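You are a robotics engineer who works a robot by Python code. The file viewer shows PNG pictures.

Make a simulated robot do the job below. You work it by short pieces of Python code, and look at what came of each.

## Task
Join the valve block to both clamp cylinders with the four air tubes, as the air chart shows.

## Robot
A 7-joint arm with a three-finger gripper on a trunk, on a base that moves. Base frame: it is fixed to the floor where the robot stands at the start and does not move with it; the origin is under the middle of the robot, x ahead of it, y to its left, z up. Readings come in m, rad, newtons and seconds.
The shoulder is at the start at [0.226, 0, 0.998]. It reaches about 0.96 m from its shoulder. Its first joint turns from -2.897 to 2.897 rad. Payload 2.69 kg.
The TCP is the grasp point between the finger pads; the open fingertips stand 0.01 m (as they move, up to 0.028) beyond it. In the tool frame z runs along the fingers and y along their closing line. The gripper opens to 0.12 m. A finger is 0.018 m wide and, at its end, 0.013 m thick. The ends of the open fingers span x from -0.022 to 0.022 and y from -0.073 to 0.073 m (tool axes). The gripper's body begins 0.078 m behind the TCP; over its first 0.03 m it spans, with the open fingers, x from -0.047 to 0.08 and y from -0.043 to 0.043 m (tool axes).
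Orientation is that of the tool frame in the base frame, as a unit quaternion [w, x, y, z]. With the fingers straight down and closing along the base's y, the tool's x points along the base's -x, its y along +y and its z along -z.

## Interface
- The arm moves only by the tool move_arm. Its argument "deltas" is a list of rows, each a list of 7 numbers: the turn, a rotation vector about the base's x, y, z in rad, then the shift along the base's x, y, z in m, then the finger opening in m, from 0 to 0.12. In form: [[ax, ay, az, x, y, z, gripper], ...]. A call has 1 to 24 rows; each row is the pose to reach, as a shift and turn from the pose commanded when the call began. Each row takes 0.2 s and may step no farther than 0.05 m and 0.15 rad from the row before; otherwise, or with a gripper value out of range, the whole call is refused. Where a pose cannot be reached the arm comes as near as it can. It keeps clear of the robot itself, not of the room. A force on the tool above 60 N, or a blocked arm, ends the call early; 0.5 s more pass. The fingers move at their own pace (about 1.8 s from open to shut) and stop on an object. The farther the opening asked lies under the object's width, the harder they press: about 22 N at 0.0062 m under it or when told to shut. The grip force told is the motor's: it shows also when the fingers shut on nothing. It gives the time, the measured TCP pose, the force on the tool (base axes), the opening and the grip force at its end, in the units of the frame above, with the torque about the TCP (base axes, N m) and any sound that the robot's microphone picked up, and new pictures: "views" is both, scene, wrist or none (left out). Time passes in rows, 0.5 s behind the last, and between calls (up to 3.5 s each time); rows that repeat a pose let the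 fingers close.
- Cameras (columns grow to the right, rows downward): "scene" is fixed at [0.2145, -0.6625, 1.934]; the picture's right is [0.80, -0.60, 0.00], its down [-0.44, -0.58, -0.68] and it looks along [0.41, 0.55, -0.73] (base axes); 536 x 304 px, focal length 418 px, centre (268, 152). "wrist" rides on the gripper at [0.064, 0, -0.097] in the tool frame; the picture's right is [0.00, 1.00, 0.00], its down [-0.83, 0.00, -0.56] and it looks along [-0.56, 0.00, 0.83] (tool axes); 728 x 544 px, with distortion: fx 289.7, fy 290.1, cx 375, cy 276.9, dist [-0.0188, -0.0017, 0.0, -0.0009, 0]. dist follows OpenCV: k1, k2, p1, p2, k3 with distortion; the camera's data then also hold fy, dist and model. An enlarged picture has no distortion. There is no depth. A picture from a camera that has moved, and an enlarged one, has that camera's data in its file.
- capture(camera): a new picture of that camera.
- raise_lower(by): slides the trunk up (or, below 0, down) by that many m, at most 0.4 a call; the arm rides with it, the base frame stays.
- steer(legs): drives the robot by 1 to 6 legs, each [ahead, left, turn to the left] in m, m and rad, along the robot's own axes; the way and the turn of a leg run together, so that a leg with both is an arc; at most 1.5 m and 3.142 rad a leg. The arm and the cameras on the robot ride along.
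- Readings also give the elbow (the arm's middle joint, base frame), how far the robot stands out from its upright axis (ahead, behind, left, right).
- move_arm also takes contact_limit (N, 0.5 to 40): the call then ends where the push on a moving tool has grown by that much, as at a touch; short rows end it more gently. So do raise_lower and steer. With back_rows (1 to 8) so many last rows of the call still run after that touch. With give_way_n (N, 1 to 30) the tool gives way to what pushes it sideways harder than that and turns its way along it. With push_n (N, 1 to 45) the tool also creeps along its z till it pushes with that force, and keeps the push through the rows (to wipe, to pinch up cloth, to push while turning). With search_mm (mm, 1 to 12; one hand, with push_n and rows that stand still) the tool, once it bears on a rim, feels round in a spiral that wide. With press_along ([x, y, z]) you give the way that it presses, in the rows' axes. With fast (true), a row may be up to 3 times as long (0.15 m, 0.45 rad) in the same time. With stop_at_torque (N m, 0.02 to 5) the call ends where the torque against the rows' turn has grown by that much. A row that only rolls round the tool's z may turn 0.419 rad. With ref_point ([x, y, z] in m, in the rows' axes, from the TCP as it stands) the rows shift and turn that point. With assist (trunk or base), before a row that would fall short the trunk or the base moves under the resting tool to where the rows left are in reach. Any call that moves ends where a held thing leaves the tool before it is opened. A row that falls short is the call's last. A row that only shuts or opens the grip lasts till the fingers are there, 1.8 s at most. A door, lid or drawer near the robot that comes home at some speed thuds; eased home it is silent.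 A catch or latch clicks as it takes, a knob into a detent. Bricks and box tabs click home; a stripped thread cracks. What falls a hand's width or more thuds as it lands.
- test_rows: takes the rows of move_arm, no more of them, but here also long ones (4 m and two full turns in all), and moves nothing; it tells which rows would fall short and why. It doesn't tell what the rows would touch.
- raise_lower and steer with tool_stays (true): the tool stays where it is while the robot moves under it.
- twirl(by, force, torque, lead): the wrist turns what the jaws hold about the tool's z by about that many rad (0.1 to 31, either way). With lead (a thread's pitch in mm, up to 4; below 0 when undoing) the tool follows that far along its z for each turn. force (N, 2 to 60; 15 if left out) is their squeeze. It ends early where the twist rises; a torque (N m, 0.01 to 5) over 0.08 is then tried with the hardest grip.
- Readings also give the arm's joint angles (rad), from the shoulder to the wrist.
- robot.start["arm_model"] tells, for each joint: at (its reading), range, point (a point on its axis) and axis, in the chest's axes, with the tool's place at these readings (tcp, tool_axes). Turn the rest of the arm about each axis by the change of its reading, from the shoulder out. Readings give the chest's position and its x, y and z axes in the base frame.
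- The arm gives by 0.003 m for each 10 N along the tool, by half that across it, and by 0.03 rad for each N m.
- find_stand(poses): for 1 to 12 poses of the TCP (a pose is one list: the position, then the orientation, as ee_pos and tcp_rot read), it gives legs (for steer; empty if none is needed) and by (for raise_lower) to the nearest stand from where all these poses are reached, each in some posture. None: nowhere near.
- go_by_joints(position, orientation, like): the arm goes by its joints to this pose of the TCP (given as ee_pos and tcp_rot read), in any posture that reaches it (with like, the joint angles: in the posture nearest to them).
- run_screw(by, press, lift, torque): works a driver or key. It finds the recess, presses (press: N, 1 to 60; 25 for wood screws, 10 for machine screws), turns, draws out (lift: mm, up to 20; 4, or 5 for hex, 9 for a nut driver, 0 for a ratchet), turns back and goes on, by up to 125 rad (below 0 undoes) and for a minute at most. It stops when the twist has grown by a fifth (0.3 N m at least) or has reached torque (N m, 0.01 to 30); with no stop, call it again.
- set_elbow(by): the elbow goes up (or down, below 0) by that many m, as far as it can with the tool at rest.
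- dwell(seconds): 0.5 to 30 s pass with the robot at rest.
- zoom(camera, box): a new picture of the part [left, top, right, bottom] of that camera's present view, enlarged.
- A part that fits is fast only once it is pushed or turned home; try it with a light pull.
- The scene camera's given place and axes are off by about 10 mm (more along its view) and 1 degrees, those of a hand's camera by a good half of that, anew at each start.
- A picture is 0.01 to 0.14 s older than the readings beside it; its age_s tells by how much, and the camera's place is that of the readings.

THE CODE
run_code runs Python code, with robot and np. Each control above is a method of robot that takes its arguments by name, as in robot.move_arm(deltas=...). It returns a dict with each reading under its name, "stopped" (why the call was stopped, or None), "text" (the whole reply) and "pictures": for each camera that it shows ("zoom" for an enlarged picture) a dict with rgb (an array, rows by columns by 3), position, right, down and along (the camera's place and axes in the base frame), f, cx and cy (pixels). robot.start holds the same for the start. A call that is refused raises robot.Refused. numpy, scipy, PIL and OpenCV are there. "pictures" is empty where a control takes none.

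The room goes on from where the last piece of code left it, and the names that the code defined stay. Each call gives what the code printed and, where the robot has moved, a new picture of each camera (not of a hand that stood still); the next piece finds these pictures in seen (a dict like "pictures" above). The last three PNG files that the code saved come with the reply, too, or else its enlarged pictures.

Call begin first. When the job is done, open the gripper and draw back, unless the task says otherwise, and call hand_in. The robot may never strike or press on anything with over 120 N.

Request:
begin()

```text
The code runs in /workdir/runs/start0.
clock: 0.0
ee_pos: [0.4306, -0.199, 1.0001]
tcp_rot: [-0.001, 0.0, 1.0, -0.001]
contact_force: [-0.4, 0.4, -0.4]
torque: [0.01, 0.0, 0.01]
width: 0.12
finger_force: 0.0
joint angles: [-0.438, 1.831, 0.92, 2.258, 0.932, 1.862, 1.136]
elbow: [0.5476, 0.123, 1.113]
trunk travel left (down, up): [-0.575, 0.038]
robot x, y, heading: [0.0033, -0.0013, 0.003]
stands out: [0.624, 0.306, 0.306, 0.306]
chest position: [0.1262, 0.0007, 0.9975]
chest axes: [[1.0, 0.0, 0.0], [0.0, 1.0, 0.0], [0.0, 0.0, 1.0]]
at 0 s; pictures: scene, wrist
```

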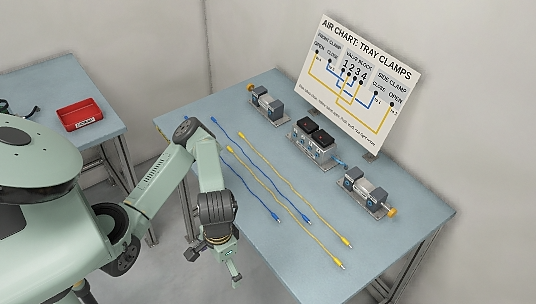

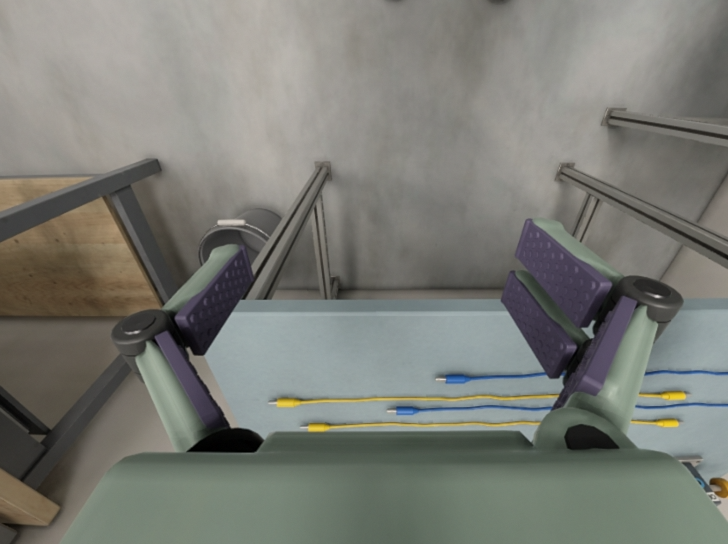

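```python
print(robot.start.keys())
print(robot.start['arm_model'])
for k,v in robot.start['pictures'].items():
    print(k,{a:b for a,b in v.items() if a!='rgb'})
r=robot.zoom(camera='scene',box=[290,10,430,160])
print({a:b for a,b in r['pictures']['zoom'].items() if a!='rgb'}, r['pictures']['zoom']['rgb'].shape)
r=robot.zoom(camera='scene',box=[235,70,410,230])
r=robot.zoom(camera='scene',box=[170,100,370,280])
```

```text
dict_keys(['stopped', 'text', 'clock', 'ee_pos', 'tcp_rot', 'contact_force', 'torque', 'width', 'finger_force', 'joint angles', 'elbow', 'trunk travel left (down, up)', 'robot x, y, heading', 'stands out', 'chest position', 'chest axes', 'pictures', 'arm_model'])
{'at': [-0.43808, 1.83155, 0.92014, 2.25881, 0.93235, 1.86314, 1.13569], 'range': [[-2.86234, 2.86234], [-1.15192, 2.16421], [-2.56563, 2.56563], [0.03491, 2.56563], [-2.86234, 2.86234], [-2.00713, 2.00713], [-3.00197, 3.00197]], 'point': [[0.1, 0.0, 0.1], [0.1, 0.0, 0.0], [0.1945, 0.0443, 0.0278], [0.4219, 0.1198, 0.1134], [0.4036, 0.0133, 0.1668], [0.3047, -0.1992, 0.2374], [0.3047, -0.1992, 0.1674]], 'axis': [[0.0, 0.0, -1.0], [0.4242, -0.9056, 0.0], [0.875, 0.4099, 0.2578], [0.4427, -0.4615, -0.7688], [-0.4041, -0.8681, 0.2884], [0.9066, -0.422, 0.0001], [0.0, -0.0003, -1.0]], 'slides': [False, False, False, False, False, False, False], 'tcp': [0.3047, -0.1992, 0.002], 'tool_axes': [[-1.0, 0.0005, 0.0], [0.0005, 1.0, -0.0003], [0.0, -0.0003, -1.0]]}
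scene {'position': array([ 0.2145, -0.6625,  1.934 ]), 'right': array([ 0.7999, -0.6002,  0.    ]), 'down': array([-0.4387, -0.5846, -0.6825]), 'along': array([ 0.4096,  0.5459, -0.7309]), 'f': 417.6, 'cx': 268.0, 'cy': 152.0, 'age_s': 0.043}
wrist {'position': array([ 0.3668, -0.1994,  1.0967]), 'right': array([-3.3e-03,  1.0e+00, -8.0e-04]), 'down': array([0.8315, 0.0032, 0.5555]), 'along': array([ 0.5555,  0.0012, -0.8315]), 'f': 289.7, 'cx': 375.0, 'cy': 276.9, 'fy': 290.1, 'dist': array([-0.0188, -0.0017,  0.    , -0.0009,  0.    ]), 'model': 'radial', 'age_s': 0.015}
{'position': array([ 0.2145, -0.6625,  1.934 ]), 'right': array([ 0.7999, -0.6002,  0.    ]), 'down': array([-0.4387, -0.5846, -0.6825]), 'along': array([ 0.4096,  0.5459, -0.7309]), 'f': 846.4, 'cx': 81.5, 'cy': 287.8, 'age_s': 0.043} (304, 536, 3)
at 0 s; pictures: 002_zoom.png, 003_zoom.png, 004_zoom.png
```

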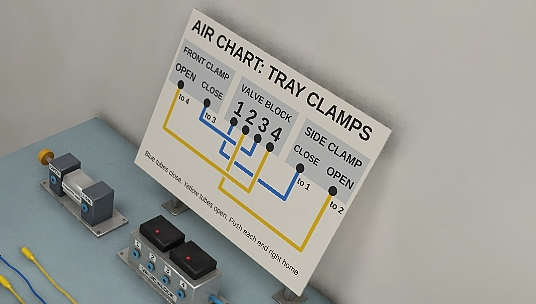

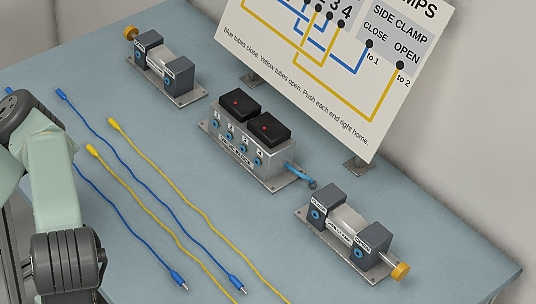

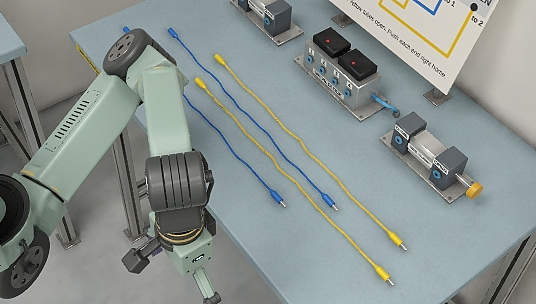

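```python
r=robot.zoom(camera='scene',box=[240,76,320,126])
r=robot.zoom(camera='scene',box=[275,112,365,172])
r=robot.zoom(camera='scene',box=[325,160,410,222])
```

```text
at 0 s; pictures: 005_zoom.png, 006_zoom.png, 007_zoom.png
```

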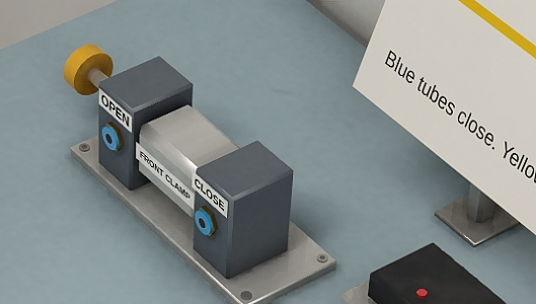

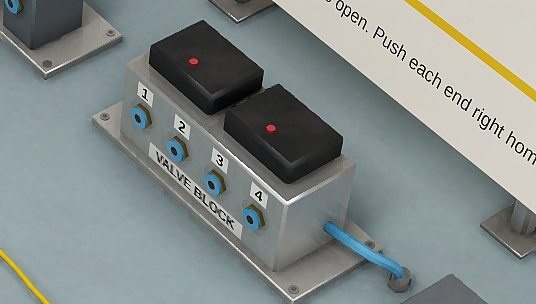

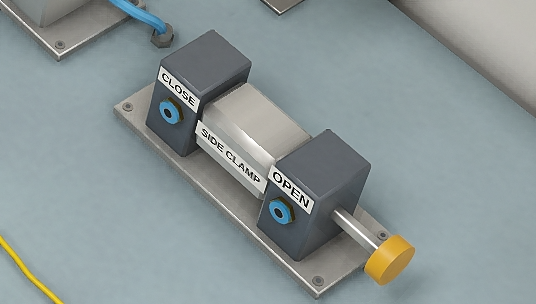

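```python
import cv2, json
from PIL import Image
from scipy.spatial.transform import Rotation as Rot
np.set_printoptions(precision=4,suppress=True,linewidth=150)
def ray(p,u,v):
    if p.get('dist') is not None:
        K=np.array([[p['f'],0,p['cx']],[0,p['fy'],p['cy']],[0,0,1]])
        x,y=cv2.undistortPoints(np.array([[[u,v]]],float),K,np.array(p['dist']))[0,0]
    else:
        x=(u-p['cx'])/p['f'];y=(v-p['cy'])/p.get('fy',p['f'])
    d=x*np.array(p['right'])+y*np.array(p['down'])+np.array(p['along'])
    return np.array(p['position']),d/np.linalg.norm(d)
def tri(obs):
    A=np.zeros((3,3));b=np.zeros(3);rs=[ray(*o) for o in obs]
    for o,d in rs:
        M=np.eye(3)-np.outer(d,d);A+=M;b+=M@o
    X=np.linalg.solve(A,b)
    return X,np.array([np.linalg.norm(np.cross(X-o,d)) for o,d in rs])
def onz(p,u,v,z):
    o,d=ray(p,u,v);return o+d*(z-o[2])/d[2]
def proj(p,X):
    X=np.array(X)-p['position'];c=np.array([X@p['right'],X@p['down'],X@p['along']])
    if p.get('dist') is not None:
        K=np.array([[p['f'],0,p['cx']],[0,p['fy'],p['cy']],[0,0,1]])
        return cv2.projectPoints(c[None],np.zeros(3),np.zeros(3),K,np.array(p['dist']))[0][0,0]
    return np.array([p['cx']+p['f']*c[0]/c[2],p['cy']+p.get('fy',p['f'])*c[1]/c[2]])
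S0=robot.start['pictures']['scene'];W0=robot.start['pictures']['wrist']
for n,s,w in [('blue1 R',(277,220),(455,379)),('blue2 R',(307,221),(405,411)),('y1 R',(339,264),(288,403)),('y2 R',(347,243),(318,428)),('y1 L',(230,150),(676,397)),('y2 L',(242,135),(668,423)),('corner',(303,303),(243,300))]:
    print(n,tri([(S0,*s),(W0,*w)]))
```

```text
blue1 R (array([ 0.6642, -0.1051,  0.8716]), array([0.0045, 0.0045]))
blue2 R (array([ 0.7365, -0.1611,  0.8686]), array([0.0045, 0.0045]))
y1 R (array([ 0.7205, -0.3206,  0.8646]), array([0.0071, 0.0071]))
y2 R (array([ 0.7839, -0.2864,  0.8652]), array([0.006, 0.006]))
y1 L (array([0.7127, 0.2166, 0.8691]), array([0.0041, 0.0041]))
y2 L (array([0.7925, 0.2595, 0.8613]), array([0.0042, 0.0042]))
corner (array([ 0.5685, -0.3459,  0.8434]), array([0.0008, 0.0008]))
at 0 s; pictures: none, as the robot has not moved
```

```python
for n,uv in [('portF open',(256.5,98.7)),('portF close',(270.5,112.3)),('v1',(294,135.5)),('v4',(316,155)),('sclose',(347,182.5)),('sopen',(369.5,203))]:
    print(n,onz(S0,*uv,0.89))
for n,uv in [('tbl FL',(153,120)),('tbl BL',(276,67)),('tbl BR',(456,211)),('other',(126,127)),('other2',(72,56)),('chart foot',(369,158))]:
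    print(n,onz(S0,*uv,0.85))
print(onz(S0,153,245,0.0),onz(S0,190,240,0.0))
ST={'r':robot.start,'g':0.12}
def Rq(q): return Rot.from_quat([q[1],q[2],q[3],q[0]])
def qR(R):
    q=R.as_quat();return [q[3],q[0],q[1],q[2]]
def pose():
    r=ST['r'];return np.array(r['ee_pos']),Rq(r['tcp_rot'])
def show(r):
    print('pos',np.array(r['ee_pos']),'rot',np.array(r['tcp_rot']),'F',r['contact_force'],'T',r['torque'],'w',r['width'],'ff',r['finger_force'],'stop',r['stopped'])
def upd(r,v=True):
    ST['r']=r
    if v: show(r)
    return r
RD=Rot.from_matrix(np.array([[-1,0,0],[0,1,0],[0,0,-1.]]))
def Rz(a): return Rot.from_rotvec([0,0,np.radians(a)])
def Ry(a): return Rot.from_rotvec([0,np.radians(a),0])
def Rx(a): return Rot.from_rotvec([np.radians(a),0,0])
def rows_to(p,R=None,g=None,step=0.04,astep=0.12):
    p0,R0=pose()
    if R is None:R=R0
    if g is None:g=ST['g']
    d=np.array(p)-p0;w=(R*R0.inv()).as_rotvec()
    n=max(1,int(np.ceil(np.linalg.norm(d)/step)),int(np.ceil(np.linalg.norm(w)/astep)))
    return [list(w*i/n)+list(d*i/n)+[g] for i in range(1,n+1)]
def goto(p,R=None,g=None,step=0.04,astep=0.12,hold=1,v=True,**kw):
    if g is not None: ST['g']=g
    for k in range(5):
        rows=rows_to(p,R,g,step,astep)
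        last=len(rows)+hold<=24
        rows=(rows+[rows[-1]]*hold) if last else rows[:20]
        r=upd(robot.move_arm(deltas=rows,**kw),v)
        if last or r['stopped']: break
    return r
def rel(d,w=(0,0,0),g=None,n=None,hold=1,v=True,**kw):
    if g is not None: ST['g']=g
    d=np.array(d,float);w=np.array(w,float)
    if n is None:n=max(1,int(np.ceil(np.linalg.norm(d)/0.03)),int(np.ceil(np.linalg.norm(w)/0.12)))
    rows=[list(w*i/n)+list(d*i/n)+[ST['g']] for i in range(1,n+1)]
    return upd(robot.move_arm(deltas=rows+[rows[-1]]*hold,**kw),v)
ps=[[0.9,0.3,0.89]+qR(RD),[0.9,-0.3,0.89]+qR(RD),[0.66,-0.1,0.86]+qR(Rz(-90)*RD),[0.72,-0.32,0.86]+qR(Rz(-90)*RD),[0.66,0.42,0.86]+qR(Rz(90)*RD)]
print(robot.find_stand(poses=ps))
```

```text
portF open [0.9338 0.3706 0.89  ]
portF close [0.9294 0.2747 0.89  ]
v1 [0.9215 0.126  0.89  ]
v4 [0.9216 0.0082 0.89  ]
sclose [ 0.9217 -0.1415  0.89  ]
sopen [ 0.9203 -0.2412  0.89  ]
tbl FL [0.5706 0.5451 0.85  ]
tbl BL [1.1561 0.534  0.85  ]
tbl BR [ 1.1418 -0.4095  0.85  ]
other [0.4719 0.5707 0.85  ]
other2 [0.4695 1.1542 0.85  ]
chart foot [ 1.0878 -0.0883  0.85  ]
[0.4152 0.6102 0.    ] [0.5854 0.52   0.    ]
{'stopped': None, 'text': 'legs: [[0.225, 0.075, 0.0]]\nby: 0.0', 'legs': [[0.225, 0.075, 0.0]], 'by': 0.0, 'pictures': {}}
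at 0 s; pictures: scene, wrist
```

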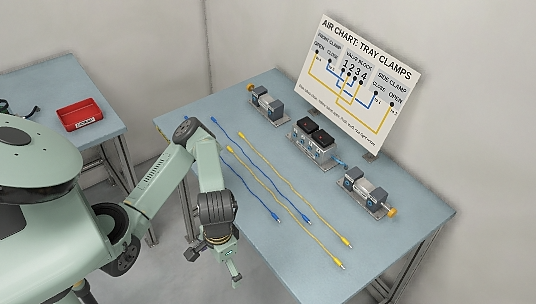

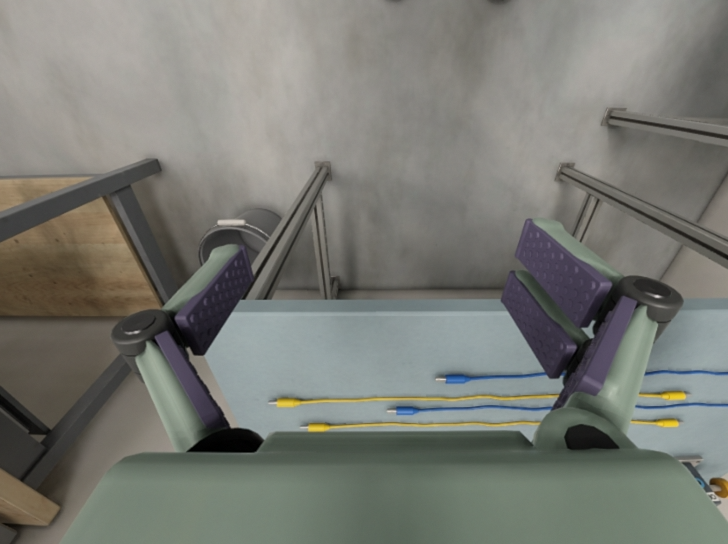

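```python
r=upd(robot.steer(legs=[[0.2,0.06,0.0]]));print(r['text'])
r=goto([0.74,-0.19,1.03],RD);print(r['text'])
```

```text
pos [ 0.629  -0.1388  1.0006] rot [-0.001 -0.001  1.    -0.001] F [0.4, 0.7, 0.7] T [0.0, 0.01, 0.04] w 0.12 ff 0.0 stop None
clock: 1.9
ee_pos: [0.629, -0.1388, 1.0006]
tcp_rot: [-0.001, -0.001, 1.0, -0.001]
contact_force: [0.4, 0.7, 0.7]
torque: [0.0, 0.01, 0.04]
width: 0.12
finger_force: 0.0
joint angles: [-0.438, 1.831, 0.92, 2.258, 0.932, 1.862, 1.136]
elbow: [0.7463, 0.18, 1.1106]
trunk travel left (down, up): [-0.575, 0.038]
robot x, y, heading: [0.1978, 0.0597, 0.002]
stands out: [0.624, 0.306, 0.306, 0.306]
chest position: [0.323, 0.0595, 0.9975]
chest axes: [[1.0, 0.0022, -0.0002], [-0.0022, 1.0, 0.0], [0.0002, 0.0, 1.0]]
pos [ 0.74   -0.1886  1.0263] rot [-0.001 -0.001  1.    -0.001] F [-0.2, 0.8, 0.1] T [0.0, 0.0, -0.02] w 0.12 ff 0.1 stop None
clock: 3.4
ee_pos: [0.74, -0.1886, 1.0263]
tcp_rot: [-0.001, -0.001, 1.0, -0.001]
contact_force: [-0.2, 0.8, 0.1]
torque: [0.0, 0.0, -0.02]
width: 0.12
finger_force: 0.1
joint angles: [-0.347, 1.89, 1.077, 1.881, 1.089, 1.909, 1.443]
elbow: [0.752, 0.1447, 1.1266]
joints allow a turn about the tool's z of: [1.571, -4.538]
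trunk travel left (down, up): [-0.575, 0.038]
robot x, y, heading: [0.1954, 0.0598, 0.001]
stands out: [0.628, 0.306, 0.306, 0.331]
chest position: [0.3243, 0.0607, 0.9985]
chest axes: [[1.0, 0.0022, -0.0001], [-0.0022, 1.0, 0.0], [0.0001, 0.0, 1.0]]
at 3 s; pictures: scene, wrist
```

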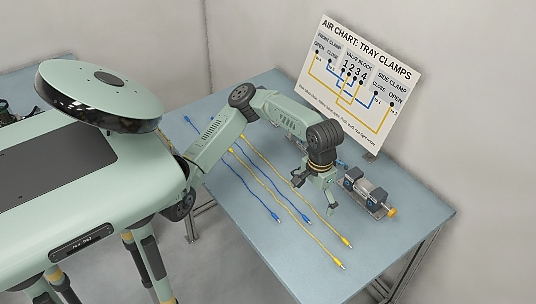

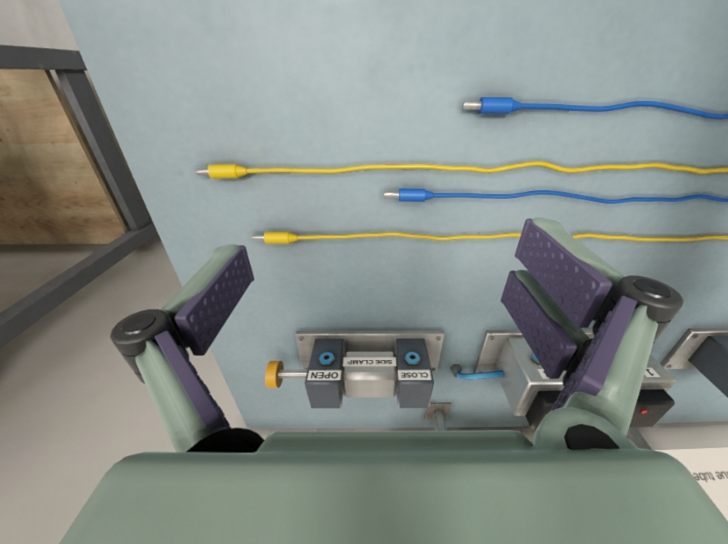

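```python
V={}
def zoomw(box,name=None,cam='wrist'):
    r=robot.zoom(camera=cam,box=[int(round(b)) for b in box]);p=r['pictures']['zoom']
    p['tcp']=pose()
    if name:V[name]=p
    return p
def cap(name=None,cam='wrist'):
    p=robot.capture(camera=cam)['pictures'][cam];p['tcp']=pose()
    if name:V[name]=p
    return p
cap('a0')
p=zoomw([280,300,460,435],'a_side');print({a:b for a,b in p.items() if a!='rgb'},p['rgb'].shape)
zoomw([440,60,560,150],'a_b1');zoomw([180,150,330,262],'a_y')
```

```text
{'position': array([ 0.676 , -0.1889,  1.1234]), 'right': array([-0.0054,  1.    ,  0.0011]), 'down': array([0.8316, 0.0039, 0.5554]), 'along': array([ 0.5553,  0.0039, -0.8316]), 'f': 1155.4, 'cx': 383.5, 'cy': -92.1, 'age_s': 0.045, 'tcp': (array([ 0.74  , -0.1886,  1.0263]), Rotation.from_matrix(array([[-1.   , -0.002, -0.002],
                            [-0.002,  1.   , -0.002],
                            [ 0.002, -0.002, -1.   ]])))} (543, 728, 3)
at 3 s; pictures: 014_zoom.png, 015_zoom.png, 016_zoom.png
```

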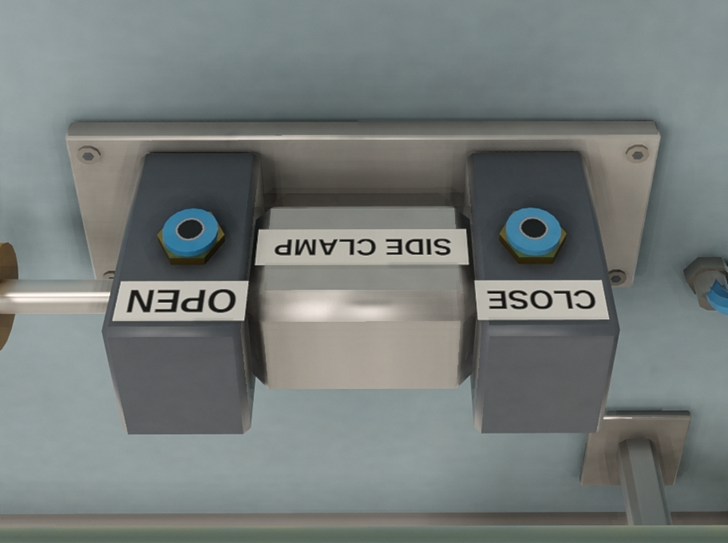

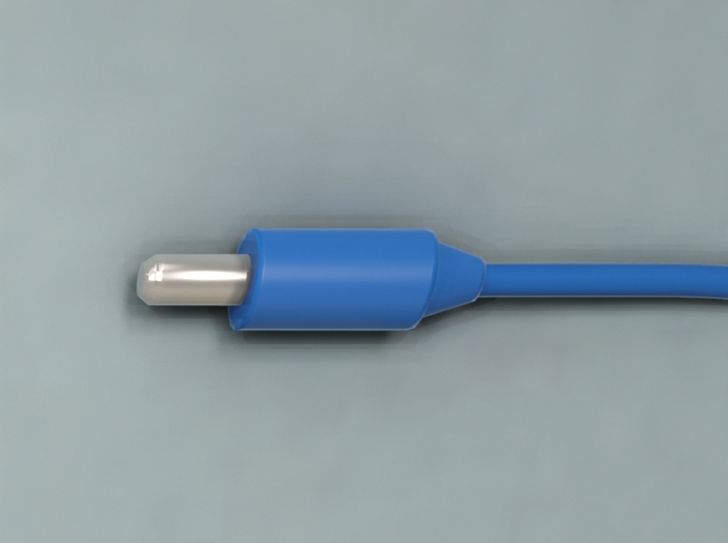

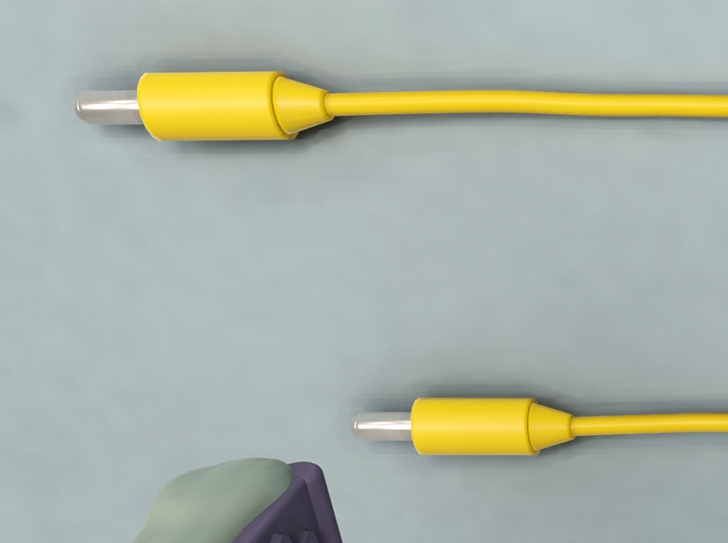

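```python
import time
PG={'FO':[0.9338,0.3706,0.89],'FC':[0.9294,0.2747,0.89],'1':[0.9215,0.126,0.89],'2':[0.9215,0.087,0.89],'3':[0.9215,0.047,0.89],'4':[0.9216,0.008,0.89],'SC':[0.9217,-0.1415,0.89],'SO':[0.9203,-0.2412,0.89]}
t=time.time()
r=goto([0.80,-0.19,0.98],RD)
cap('a1');zoomw([270,240,480,400],'a1_side')
r=goto([0.80,0.06,0.98],RD)
cap('b1');zoomw([250,230,500,415],'b1_v')
r=goto([0.80,0.31,0.98],RD);print(r['text'])
cap('c1');zoomw([270,240,480,400],'c1_f')
print(time.time()-t)
```

```text
pos [ 0.7978 -0.1898  0.9828] rot [ 0.003 -0.001  1.     0.002] F [-0.4, -0.1, -0.9] T [-0.03, -0.02, -0.03] w 0.12 ff 0.2 stop None
pos [0.8035 0.0572 0.9814] rot [0.001 0.    1.    0.001] F [-0.5, -0.5, -0.2] T [0.01, 0.01, 0.01] w 0.12 ff 0.0 stop None
pos [0.7975 0.3097 0.9809] rot [-0.003  0.     1.    -0.002] F [-0.1, -0.3, -0.8] T [-0.01, -0.03, 0.0] w 0.12 ff 0.0 stop None
clock: 8.3
ee_pos: [0.7975, 0.3097, 0.9809]
tcp_rot: [-0.003, 0.0, 1.0, -0.002]
contact_force: [-0.1, -0.3, -0.8]
torque: [-0.01, -0.03, 0.0]
width: 0.12
finger_force: 0.0
joint angles: [-1.546, 1.855, 1.218, 1.806, 1.192, 1.833, 2.784]
elbow: [0.4632, 0.3997, 1.1094]
joints allow a turn about the tool's z of: [0.175, -0.698]
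trunk travel left (down, up): [-0.575, 0.038]
robot x, y, heading: [0.1954, 0.0597, 0.001]
stands out: [0.648, 0.306, 0.411, 0.306]
chest position: [0.3243, 0.0594, 0.9988]
chest axes: [[1.0, 0.0021, 0.0], [-0.0021, 1.0, 0.0001], [0.0, -0.0001, 1.0]]
6.488656520843506
at 8 s; pictures: scene, wrist, 019_zoom.png, 022_zoom.png, 025_zoom.png
```

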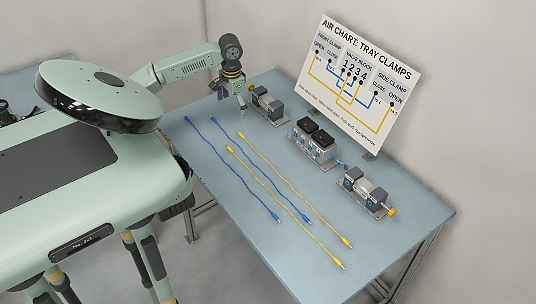

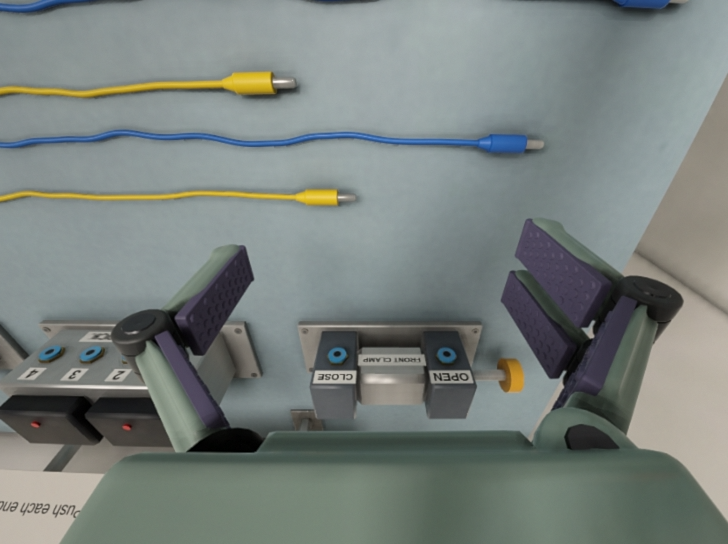

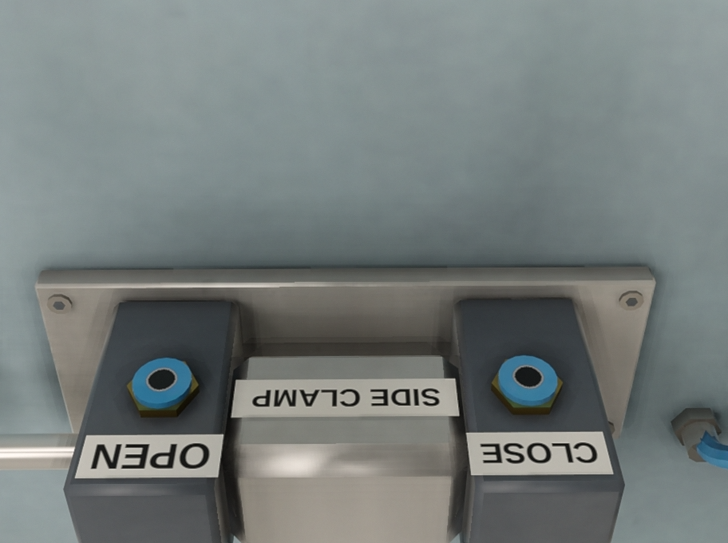

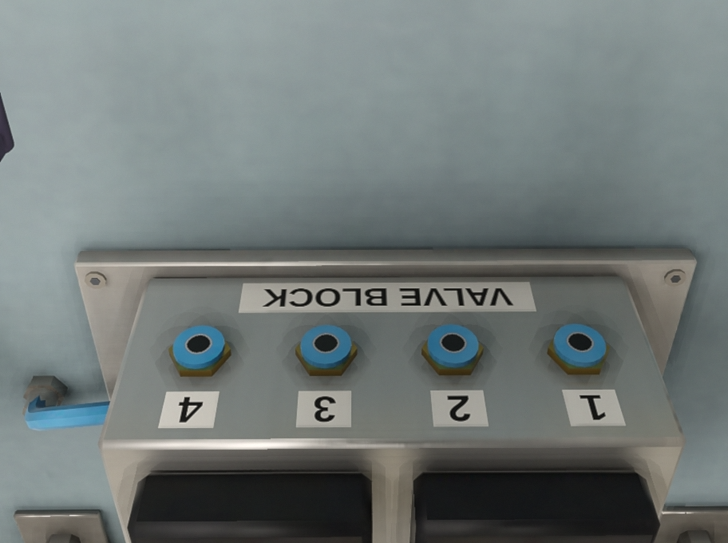

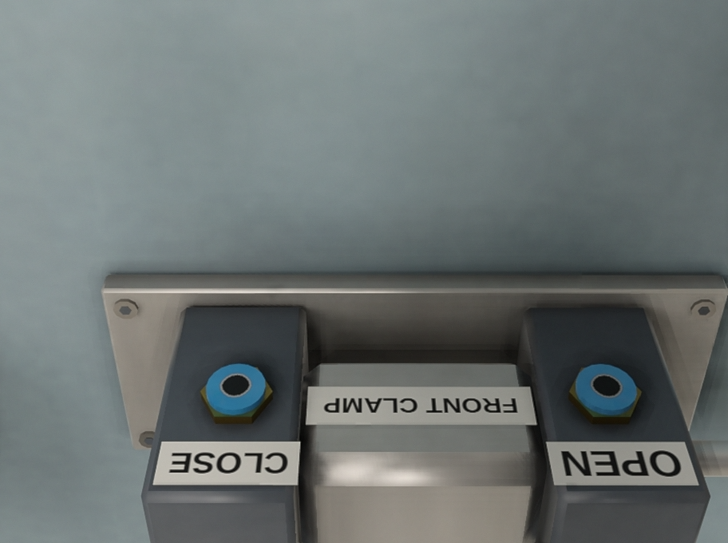

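```python
from scipy import ndimage as ndi
def holes(p):
    im=p['rgb'];hsv=cv2.cvtColor(im,cv2.COLOR_RGB2HSV)
    m=((hsv[...,0]>92)&(hsv[...,0]<106)&(hsv[...,1]>110)&(hsv[...,2]>90)).astype(np.uint8)
    m=cv2.morphologyEx(m,cv2.MORPH_CLOSE,np.ones((3,3),np.uint8))
    lab,n=ndi.label(m);out=[]
    g=cv2.cvtColor(im,cv2.COLOR_RGB2GRAY).astype(float)
    for i in range(1,n+1):
        a=lab==i
        if a.sum()<150:continue
        f=ndi.binary_fill_holes(a);h=f&~a
        l2,n2=ndi.label(h)
        if n2==0:continue
        h=l2==(1+np.argmax([(l2==k).sum() for k in range(1,n2+1)]))
        if h.sum()<30:continue
        lo=np.percentile(g[h],15);hi=np.percentile(g[h],92)
        d=ndi.binary_fill_holes(h&(g<(lo+hi)/2))
        l2,n2=ndi.label(d)
        if n2==0: continue
        d=l2==(1+np.argmax([(l2==k).sum() for k in range(1,n2+1)]))
        ys,xs=np.nonzero(d)
        C=np.cov(np.c_[xs,ys].T);ev=np.linalg.eigvalsh(C)
        out.append(dict(u=xs.mean()+0.5,v=ys.mean()+0.5,ax=2*np.sqrt(ev),C=C))
    return sorted(out,key=lambda o:o['u'])
for k in ['a_side','a1_side','b1_v','c1_f']:
    print(k,[(round(h['u'],1),round(h['v'],1),h['ax']) for h in holes(V[k])])
for a,b in zip(holes(V['a_side']),holes(V['a1_side'])):
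    print(tri([(V['a_side'],a['u'],a['v']),(V['a1_side'],b['u'],b['v'])]))
CAMP=np.array([0.064,0,-0.097])
def zoomat(X,half,name=None,full=None,cam='wrist'):
    if full is None: full=cap(cam=cam)
    u,v=proj(full,X);H,W=full['rgb'].shape[:2]
    hv=half*H/W
    u=np.clip(u,half,W-half);v=np.clip(v,hv,H-hv)
    return zoomw([u-half,v-hv,u+half,v+hv],name,cam)
def lookpose(X,R,dist,ang):
    # ang: angle of sight line from tool z toward -x
    d=np.array([-np.sin(np.radians(ang)),0,np.cos(np.radians(ang))])
    return np.array(X)-R.apply(CAMP+dist*d)
VC=np.array([0.915,0.065,0.895])
CAL=[(RD,0.2,45),(Rz(35)*RD,0.22,40),(Rz(-35)*RD,0.22,40),(Ry(-25)*RD,0.22,45),(Ry(-35)*RD,0.25,25),(RD,0.22,10),(Rx(20)*RD,0.22,35),(Rx(-20)*RD,0.22,35)]
for R,d,a in CAL: print(lookpose(VC,R,d,a))
```

```text
a_side [(np.float64(190.1), np.float64(229.3), array([ 9.1732, 12.3239])), (np.float64(533.7), np.float64(228.3), array([ 9.2343, 12.1418]))]
a1_side [(np.float64(161.7), np.float64(379.5), array([ 9.537 , 13.3678])), (np.float64(528.1), np.float64(376.8), array([ 9.6623, 13.1161]))]
b1_v [(np.float64(198.6), np.float64(343.9), array([ 8.1193, 11.5399])), (np.float64(326.0), np.float64(343.2), array([ 8.3203, 11.1301])), (np.float64(453.2), np.float64(342.8), array([ 8.3031, 11.3152])), (np.float64(580.3), np.float64(342.1), array([ 7.9328, 11.6755]))]
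c1_f [(np.float64(235.8), np.float64(385.3), array([ 9.8394, 13.2984])), (np.float64(606.6), np.float64(385.9), array([ 9.5262, 13.7359]))]
(array([ 0.9506, -0.2456,  0.8875]), array([0.0002, 0.0002]))
(array([ 0.9409, -0.1433,  0.8951]), array([0.0002, 0.0002]))
[0.8376 0.065  0.9394]
[0.8516 0.0206 0.9665]
[0.8516 0.1094 0.9665]
[0.8073 0.065  0.9094]
[0.8066 0.065  0.9773]
[0.9408 0.065  1.0147]
[0.8528 0.0365 0.9732]
[0.8528 0.0935 0.9732]
at 8 s; pictures: none, as the robot has not moved
```

```python
CAL=[(RD,0.24,48),(Rz(35)*RD,0.26,42),(Rz(70)*RD,0.30,34),(Rz(-30)*RD,0.26,42),(Ry(-25)*RD,0.27,36),(Ry(-35)*RD,0.28,20),(RD,0.27,18),(Rx(20)*RD,0.25,38),(Rx(-20)*RD,0.25,38)]
for i,(R,d,a) in enumerate(CAL):
    P=lookpose(VC,R,d,a);print(P)
    r=goto(P,R,hold=2)
    if r['stopped']: print(r['text']);break
    robot.dwell(seconds=0.5);upd(robot.dwell(seconds=0.5),False)
    f=cap(f'k{i}f');p=zoomat(VC,118,f'k{i}',f)
    print(i,[(round(h['u'],1),round(h['v'],1)) for h in holes(p)],ST['r']['joint angles'])
def sheet(names,fn='sheet.png',cols=3,s=0.6):
    ims=[cv2.resize(V[n]['rgb'],(int(728*s),int(544*s)),interpolation=cv2.INTER_AREA) for n in names]
    while len(ims)%cols: ims.append(np.zeros_like(ims[0]))
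    Image.fromarray(np.vstack([np.hstack(ims[i:i+cols]) for i in range(0,len(ims),cols)])).save(fn)
sheet([f'k{i}' for i in range(len(CAL)) if f'k{i}' in V])
```

```text
[0.8006 0.065  0.9586]
pos [0.8028 0.0689 0.9556] rot [0.    0.003 1.    0.   ] F [-0.9, 0.7, -0.3] T [0.0, 0.0, 0.01] w 0.12 ff 0.0 stop None
0 [(np.float64(147.7), np.float64(337.3)), (np.float64(293.9), np.float64(336.1)), (np.float64(440.0), np.float64(335.4)), (np.float64(586.4), np.float64(334.2))] [-1.166, 1.936, 1.222, 2.08, 1.082, 1.672, 2.147]
[0.8249 0.0019 0.9912]
pos [ 0.8238 -0.0014  0.9912] rot [-0.002 -0.304  0.953  0.002] F [-0.3, 0.4, 0.7] T [0.03, -0.02, -0.02] w 0.12 ff 0.0 stop None
1 [(np.float64(151.6), np.float64(239.4)), (np.float64(273.1), np.float64(298.5)), (np.float64(382.6), np.float64(352.4)), (np.float64(482.4), np.float64(400.9))] [-0.942, 1.997, 1.222, 1.937, 1.042, 1.719, 1.417]
[ 0.8795 -0.0325  1.0467]
pos [ 0.8781 -0.0326  1.0473] rot [-0.001 -0.573  0.82  -0.001] F [-0.6, 0.7, 1.3] T [0.0, 0.0, -0.02] w 0.12 ff 0.0 stop None
2 [] [-0.747, 2.059, 1.251, 1.634, 1.045, 1.817, 0.89]
[0.8198 0.12   0.9912]
pos [0.8208 0.1233 0.9926] rot [ 0.003  0.257  0.966 -0.001] F [0.4, -0.1, 0.9] T [-0.04, -0.02, 0.03] w 0.12 ff 0.0 stop None
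3 [(np.float64(241.0), np.float64(398.9)), (np.float64(347.3), np.float64(355.8)), (np.float64(463.0), np.float64(309.3)), (np.float64(588.3), np.float64(258.5))] [-1.18, 1.826, 1.11, 1.951, 1.148, 1.876, 2.763]
[0.7779 0.065  0.965 ]
pos [0.7781 0.0624 0.9644] rot [0.217 0.001 0.976 0.   ] F [0.8, 0.6, 0.8] T [-0.02, -0.01, -0.03] w 0.12 ff 0.1 stop None
4 [(np.float64(185.8), np.float64(326.0)), (np.float64(308.1), np.float64(325.5)), (np.float64(430.5), np.float64(325.3)), (np.float64(553.1), np.float64(324.9))] [-1.349, 1.852, 1.012, 2.447, 1.367, 1.524, 1.95]
[0.7937 0.065  1.0129]
pos [0.792  0.0687 1.0112] rot [ 0.302 -0.001  0.953  0.003] F [-0.4, -0.1, 0.2] T [0.0, 0.03, 0.02] w 0.12 ff 0.1 stop None
5 [(np.float64(185.0), np.float64(336.2)), (np.float64(304.5), np.float64(335.9)), (np.float64(423.8), np.float64(335.9)), (np.float64(542.8), np.float64(335.6))] [-1.388, 1.864, 0.899, 2.45, 1.438, 1.51, 1.946]
[0.8956 0.065  1.0548]
pos [0.8967 0.0619 1.0573] rot [-0.003  0.002  1.    -0.001] F [-0.4, 0.5, -0.1] T [0.05, 0.01, 0.0] w 0.12 ff 0.0 stop None
6 [(np.float64(52.1), np.float64(484.7)), (np.float64(173.1), np.float64(358.0)), (np.float64(303.0), np.float64(357.4)), (np.float64(432.8), np.float64(357.4)), (np.float64(562.4), np.float64(356.6))] [-0.906, 2.026, 1.225, 1.58, 1.084, 1.876, 2.316]
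[0.8251 0.0308 0.989 ]
pos [0.8239 0.0318 0.9881] rot [0.002 0.001 0.984 0.176] F [0.2, -0.8, -0.9] T [-0.02, -0.03, -0.02] w 0.12 ff 0.0 stop None
7 [(np.float64(176.6), np.float64(397.3)), (np.float64(315.6), np.float64(361.3)), (np.float64(442.8), np.float64(328.6)), (np.float64(559.5), np.float64(298.3))] [-0.843, 2.084, 1.321, 1.937, 1.157, 1.916, 2.007]
[0.8251 0.0992 0.989 ]
pos [0.8256 0.0989 0.9893] rot [ 0.001 -0.003  0.984 -0.176] F [0.0, -0.7, 0.5] T [0.0, -0.01, -0.01] w 0.12 ff 0.0 stop None
8 [(np.float64(176.1), np.float64(294.9)), (np.float64(293.5), np.float64(324.2)), (np.float64(420.9), np.float64(356.6)), (np.float64(559.7), np.float64(391.3))] [-1.248, 1.726, 1.101, 1.922, 0.995, 1.693, 2.3]
at 33 s; pictures: scene, wrist, sheet.png
```

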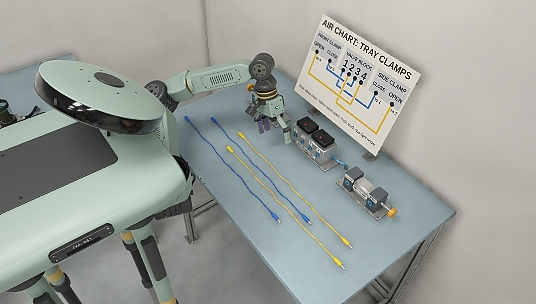

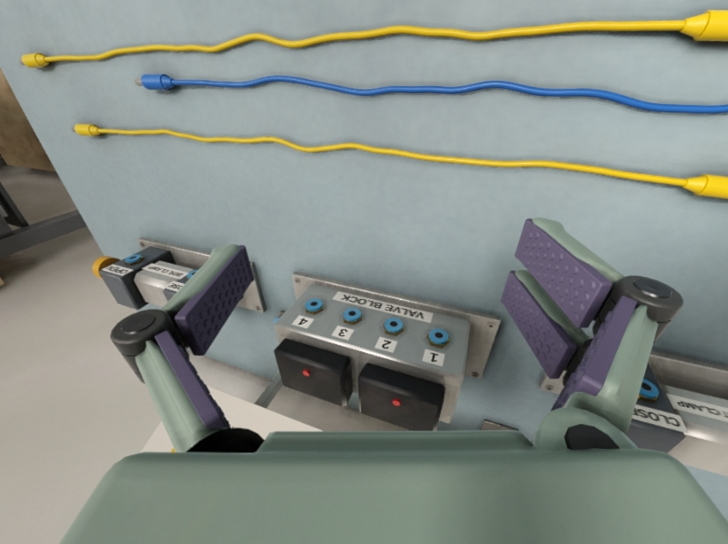

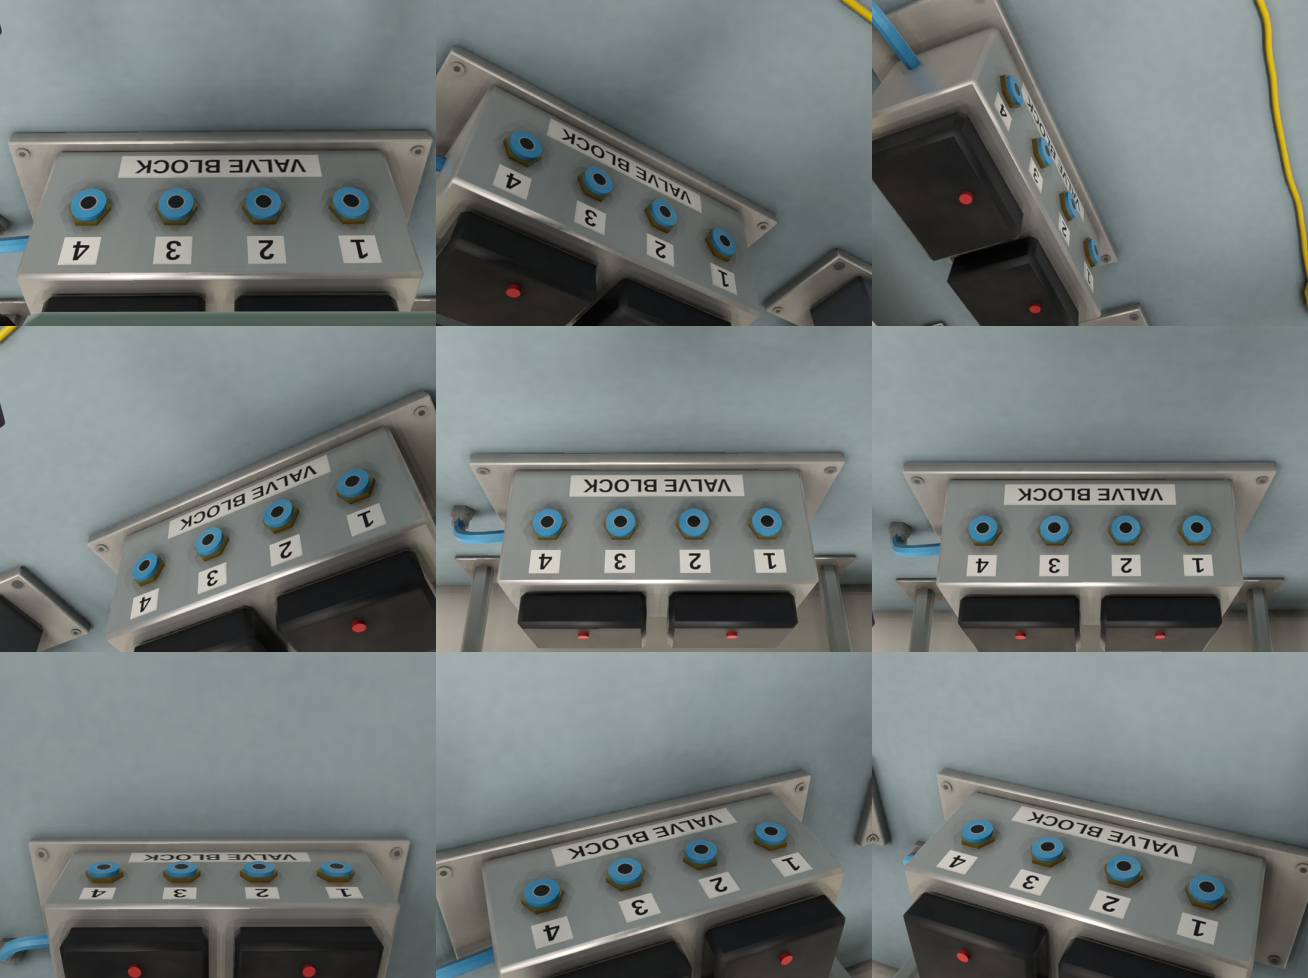

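```python
from scipy.optimize import least_squares
def reds(p):
    hsv=cv2.cvtColor(p['rgb'],cv2.COLOR_RGB2HSV)
    m=((hsv[...,0]<6)|(hsv[...,0]>172))&(hsv[...,1]>120)&(hsv[...,2]>90)
    lab,n=ndi.label(m);o=[]
    for i in range(1,n+1):
        ys,xs=np.nonzero(lab==i)
        if len(xs)>40:o.append((xs.mean()+.5,ys.mean()+.5))
    return sorted(o)
OBS=[]
for k in ['b1_v']+[f'k{i}' for i in range(9)]:
    hs=holes(V[k])[-4:]
    if len(hs)==4:
        for n,h in zip('4321',hs):OBS.append((k,n,h['u'],h['v']))
    rs=reds(V[k])
    if len(rs)==2:
        for n,h in zip(['ra','rb'],rs):OBS.append((k,n,*h))
for k,ns in [('a_side',['SO','SC']),('a1_side',['SO','SC'])]:
    for n,h in zip(ns,holes(V[k])):OBS.append((k,n,h['u'],h['v']))
def corr(p,c):
    R=np.c_[p['right'],p['down'],p['along']]
    U,_,Vt=np.linalg.svd(R);R=U@Vt
    R2=R@Rot.from_rotvec(c[:3]).as_matrix()
    q=dict(p);q['position']=np.array(p['position'])+R@c[3:6];q['right'],q['down'],q['along']=R2.T
    return q
def BA(OBS,verbose=True):
    names=sorted(set(o[1] for o in OBS))
    X0=np.array([tri([(V[k],u,v) for k,n,u,v in OBS if n==nm])[0] for nm in names])
    def res(x):
        c=x[:6];X=x[6:].reshape(-1,3);r=[];C={k:corr(V[k],c) for k in set(o[0] for o in OBS)}
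        for k,n,u,v in OBS:
            q=C[k];Y=X[names.index(n)]
            r+=list((proj(q,Y)-[u,v])/q['f']*np.linalg.norm(Y-q['position'])*1000/0.3)
        return np.r_[r,c[:3]/0.01,c[3:]/0.005]
    s=least_squares(res,np.r_[np.zeros(6),X0.ravel()],x_scale=0.001)
    cov=np.linalg.inv(s.jac.T@s.jac)
    print('c',s.x[:6],'sd',np.sqrt(np.diag(cov))[:6],'rms mm',np.sqrt(np.mean(s.fun[:-6]**2))*0.3)
    P={n:s.x[6:].reshape(-1,3)[i] for i,n in enumerate(names)}
    if verbose:
        for i,n in enumerate(names):print(n,P[n],np.sqrt(np.diag(cov))[6+3*i:9+3*i])
        rr=s.fun[:-6].reshape(-1,2)*0.3
        for k in dict.fromkeys(o[0] for o in OBS):print(k,rr[[o[0]==k for o in OBS]].mean(0))
    return s.x[:6],P
CC,PP=BA(OBS)
```

```text
c [-0.0056  0.011   0.0033 -0.006  -0.0007 -0.0085] sd [0.0021 0.0025 0.001  0.0007 0.0006 0.0003] rms mm 0.5440764522962054
1 [0.9353 0.1231 0.905 ] [0.0003 0.0002 0.0003]
2 [0.9356 0.0833 0.9048] [0.0003 0.0002 0.0003]
3 [0.9356 0.0434 0.9048] [0.0003 0.0002 0.0003]
4 [0.9358 0.0036 0.9047] [0.0003 0.0002 0.0003]
SC [ 0.9463 -0.1443  0.8952] [0.0078 0.0017 0.0068]
SO [ 0.9293 -0.2447  0.9098] [0.0091 0.002  0.0079]
ra [0.9638 0.0233 0.9585] [0.0003 0.0002 0.0003]
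rb [0.9635 0.1031 0.9589] [0.0003 0.0002 0.0004]
b1_v [-0.9254  0.4339]
k0 [1.0881 0.7481]
k1 [ 0.2807 -0.3043]
k2 [-0.258  -0.0286]
k3 [ 0.1262 -0.1081]
k4 [-0.6033 -0.5181]
k5 [0.982  0.5493]
k6 [-0.6428 -0.3069]
k7 [-0.3104 -0.3693]
k8 [ 0.2386 -0.01  ]
a_side [-0.0343 -0.0165]
a1_side [0.0343 0.0165]
at 33 s; pictures: none, as the robot has not moved
```

```python
def circ(X,n,r,N=72):
    n=np.array(n)/np.linalg.norm(n);a=np.cross(n,[0,0,1.]);a/=np.linalg.norm(a);b=np.cross(n,a)
    t=np.linspace(0,2*np.pi,N,endpoint=False);return X+r*(np.outer(np.cos(t),a)+np.outer(np.sin(t),b))
def nrm(el,az): 
    el,az=np.radians([el,az]);return np.array([-np.cos(el)*np.cos(az),-np.cos(el)*np.sin(az),np.sin(el)])
import scipy.linalg as sla
def fitn(items):
    def res(x):
        r=[]
        for q,X,h in items:
            pts=np.array([proj(q,Y) for Y in circ(X,nrm(x[0],x[1]),x[2],24)])
            C=np.cov(pts.T,bias=True)
            A=np.real(sla.sqrtm(2*C))+x[3]*np.eye(2);B=np.real(sla.sqrtm(4*h['C']))
            r+=list((A-B)[[0,0,1],[0,1,1]])
        return np.array(r)
    s=least_squares(res,[15,0,0.003,0],x_scale=[1,1,1e-4,.1]);return s.x,np.sqrt(np.mean(s.fun**2))
items=[]
for k in ['b1_v']+[f'k{i}' for i in range(9)]:
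    hs=holes(V[k])[-4:]
    if len(hs)==4:
        for n,h in zip('4321',hs):items.append((corr(V[k],CC),PP[n],h))
print(fitn(items))
def whites(p):
    im=p['rgb'];hsv=cv2.cvtColor(im,cv2.COLOR_RGB2HSV);return hsv
Image.fromarray(V['k0']['rgb']).save('t1.png');Image.fromarray(V['k6']['rgb']).save('t2.png');Image.fromarray(V['k4']['rgb']).save('t3.png')
```

```text
(array([-1.0455,  0.3754,  0.0035,  0.0529]), np.float64(0.08110611990863215))
at 33 s; pictures: t1.png, t2.png, t3.png
```

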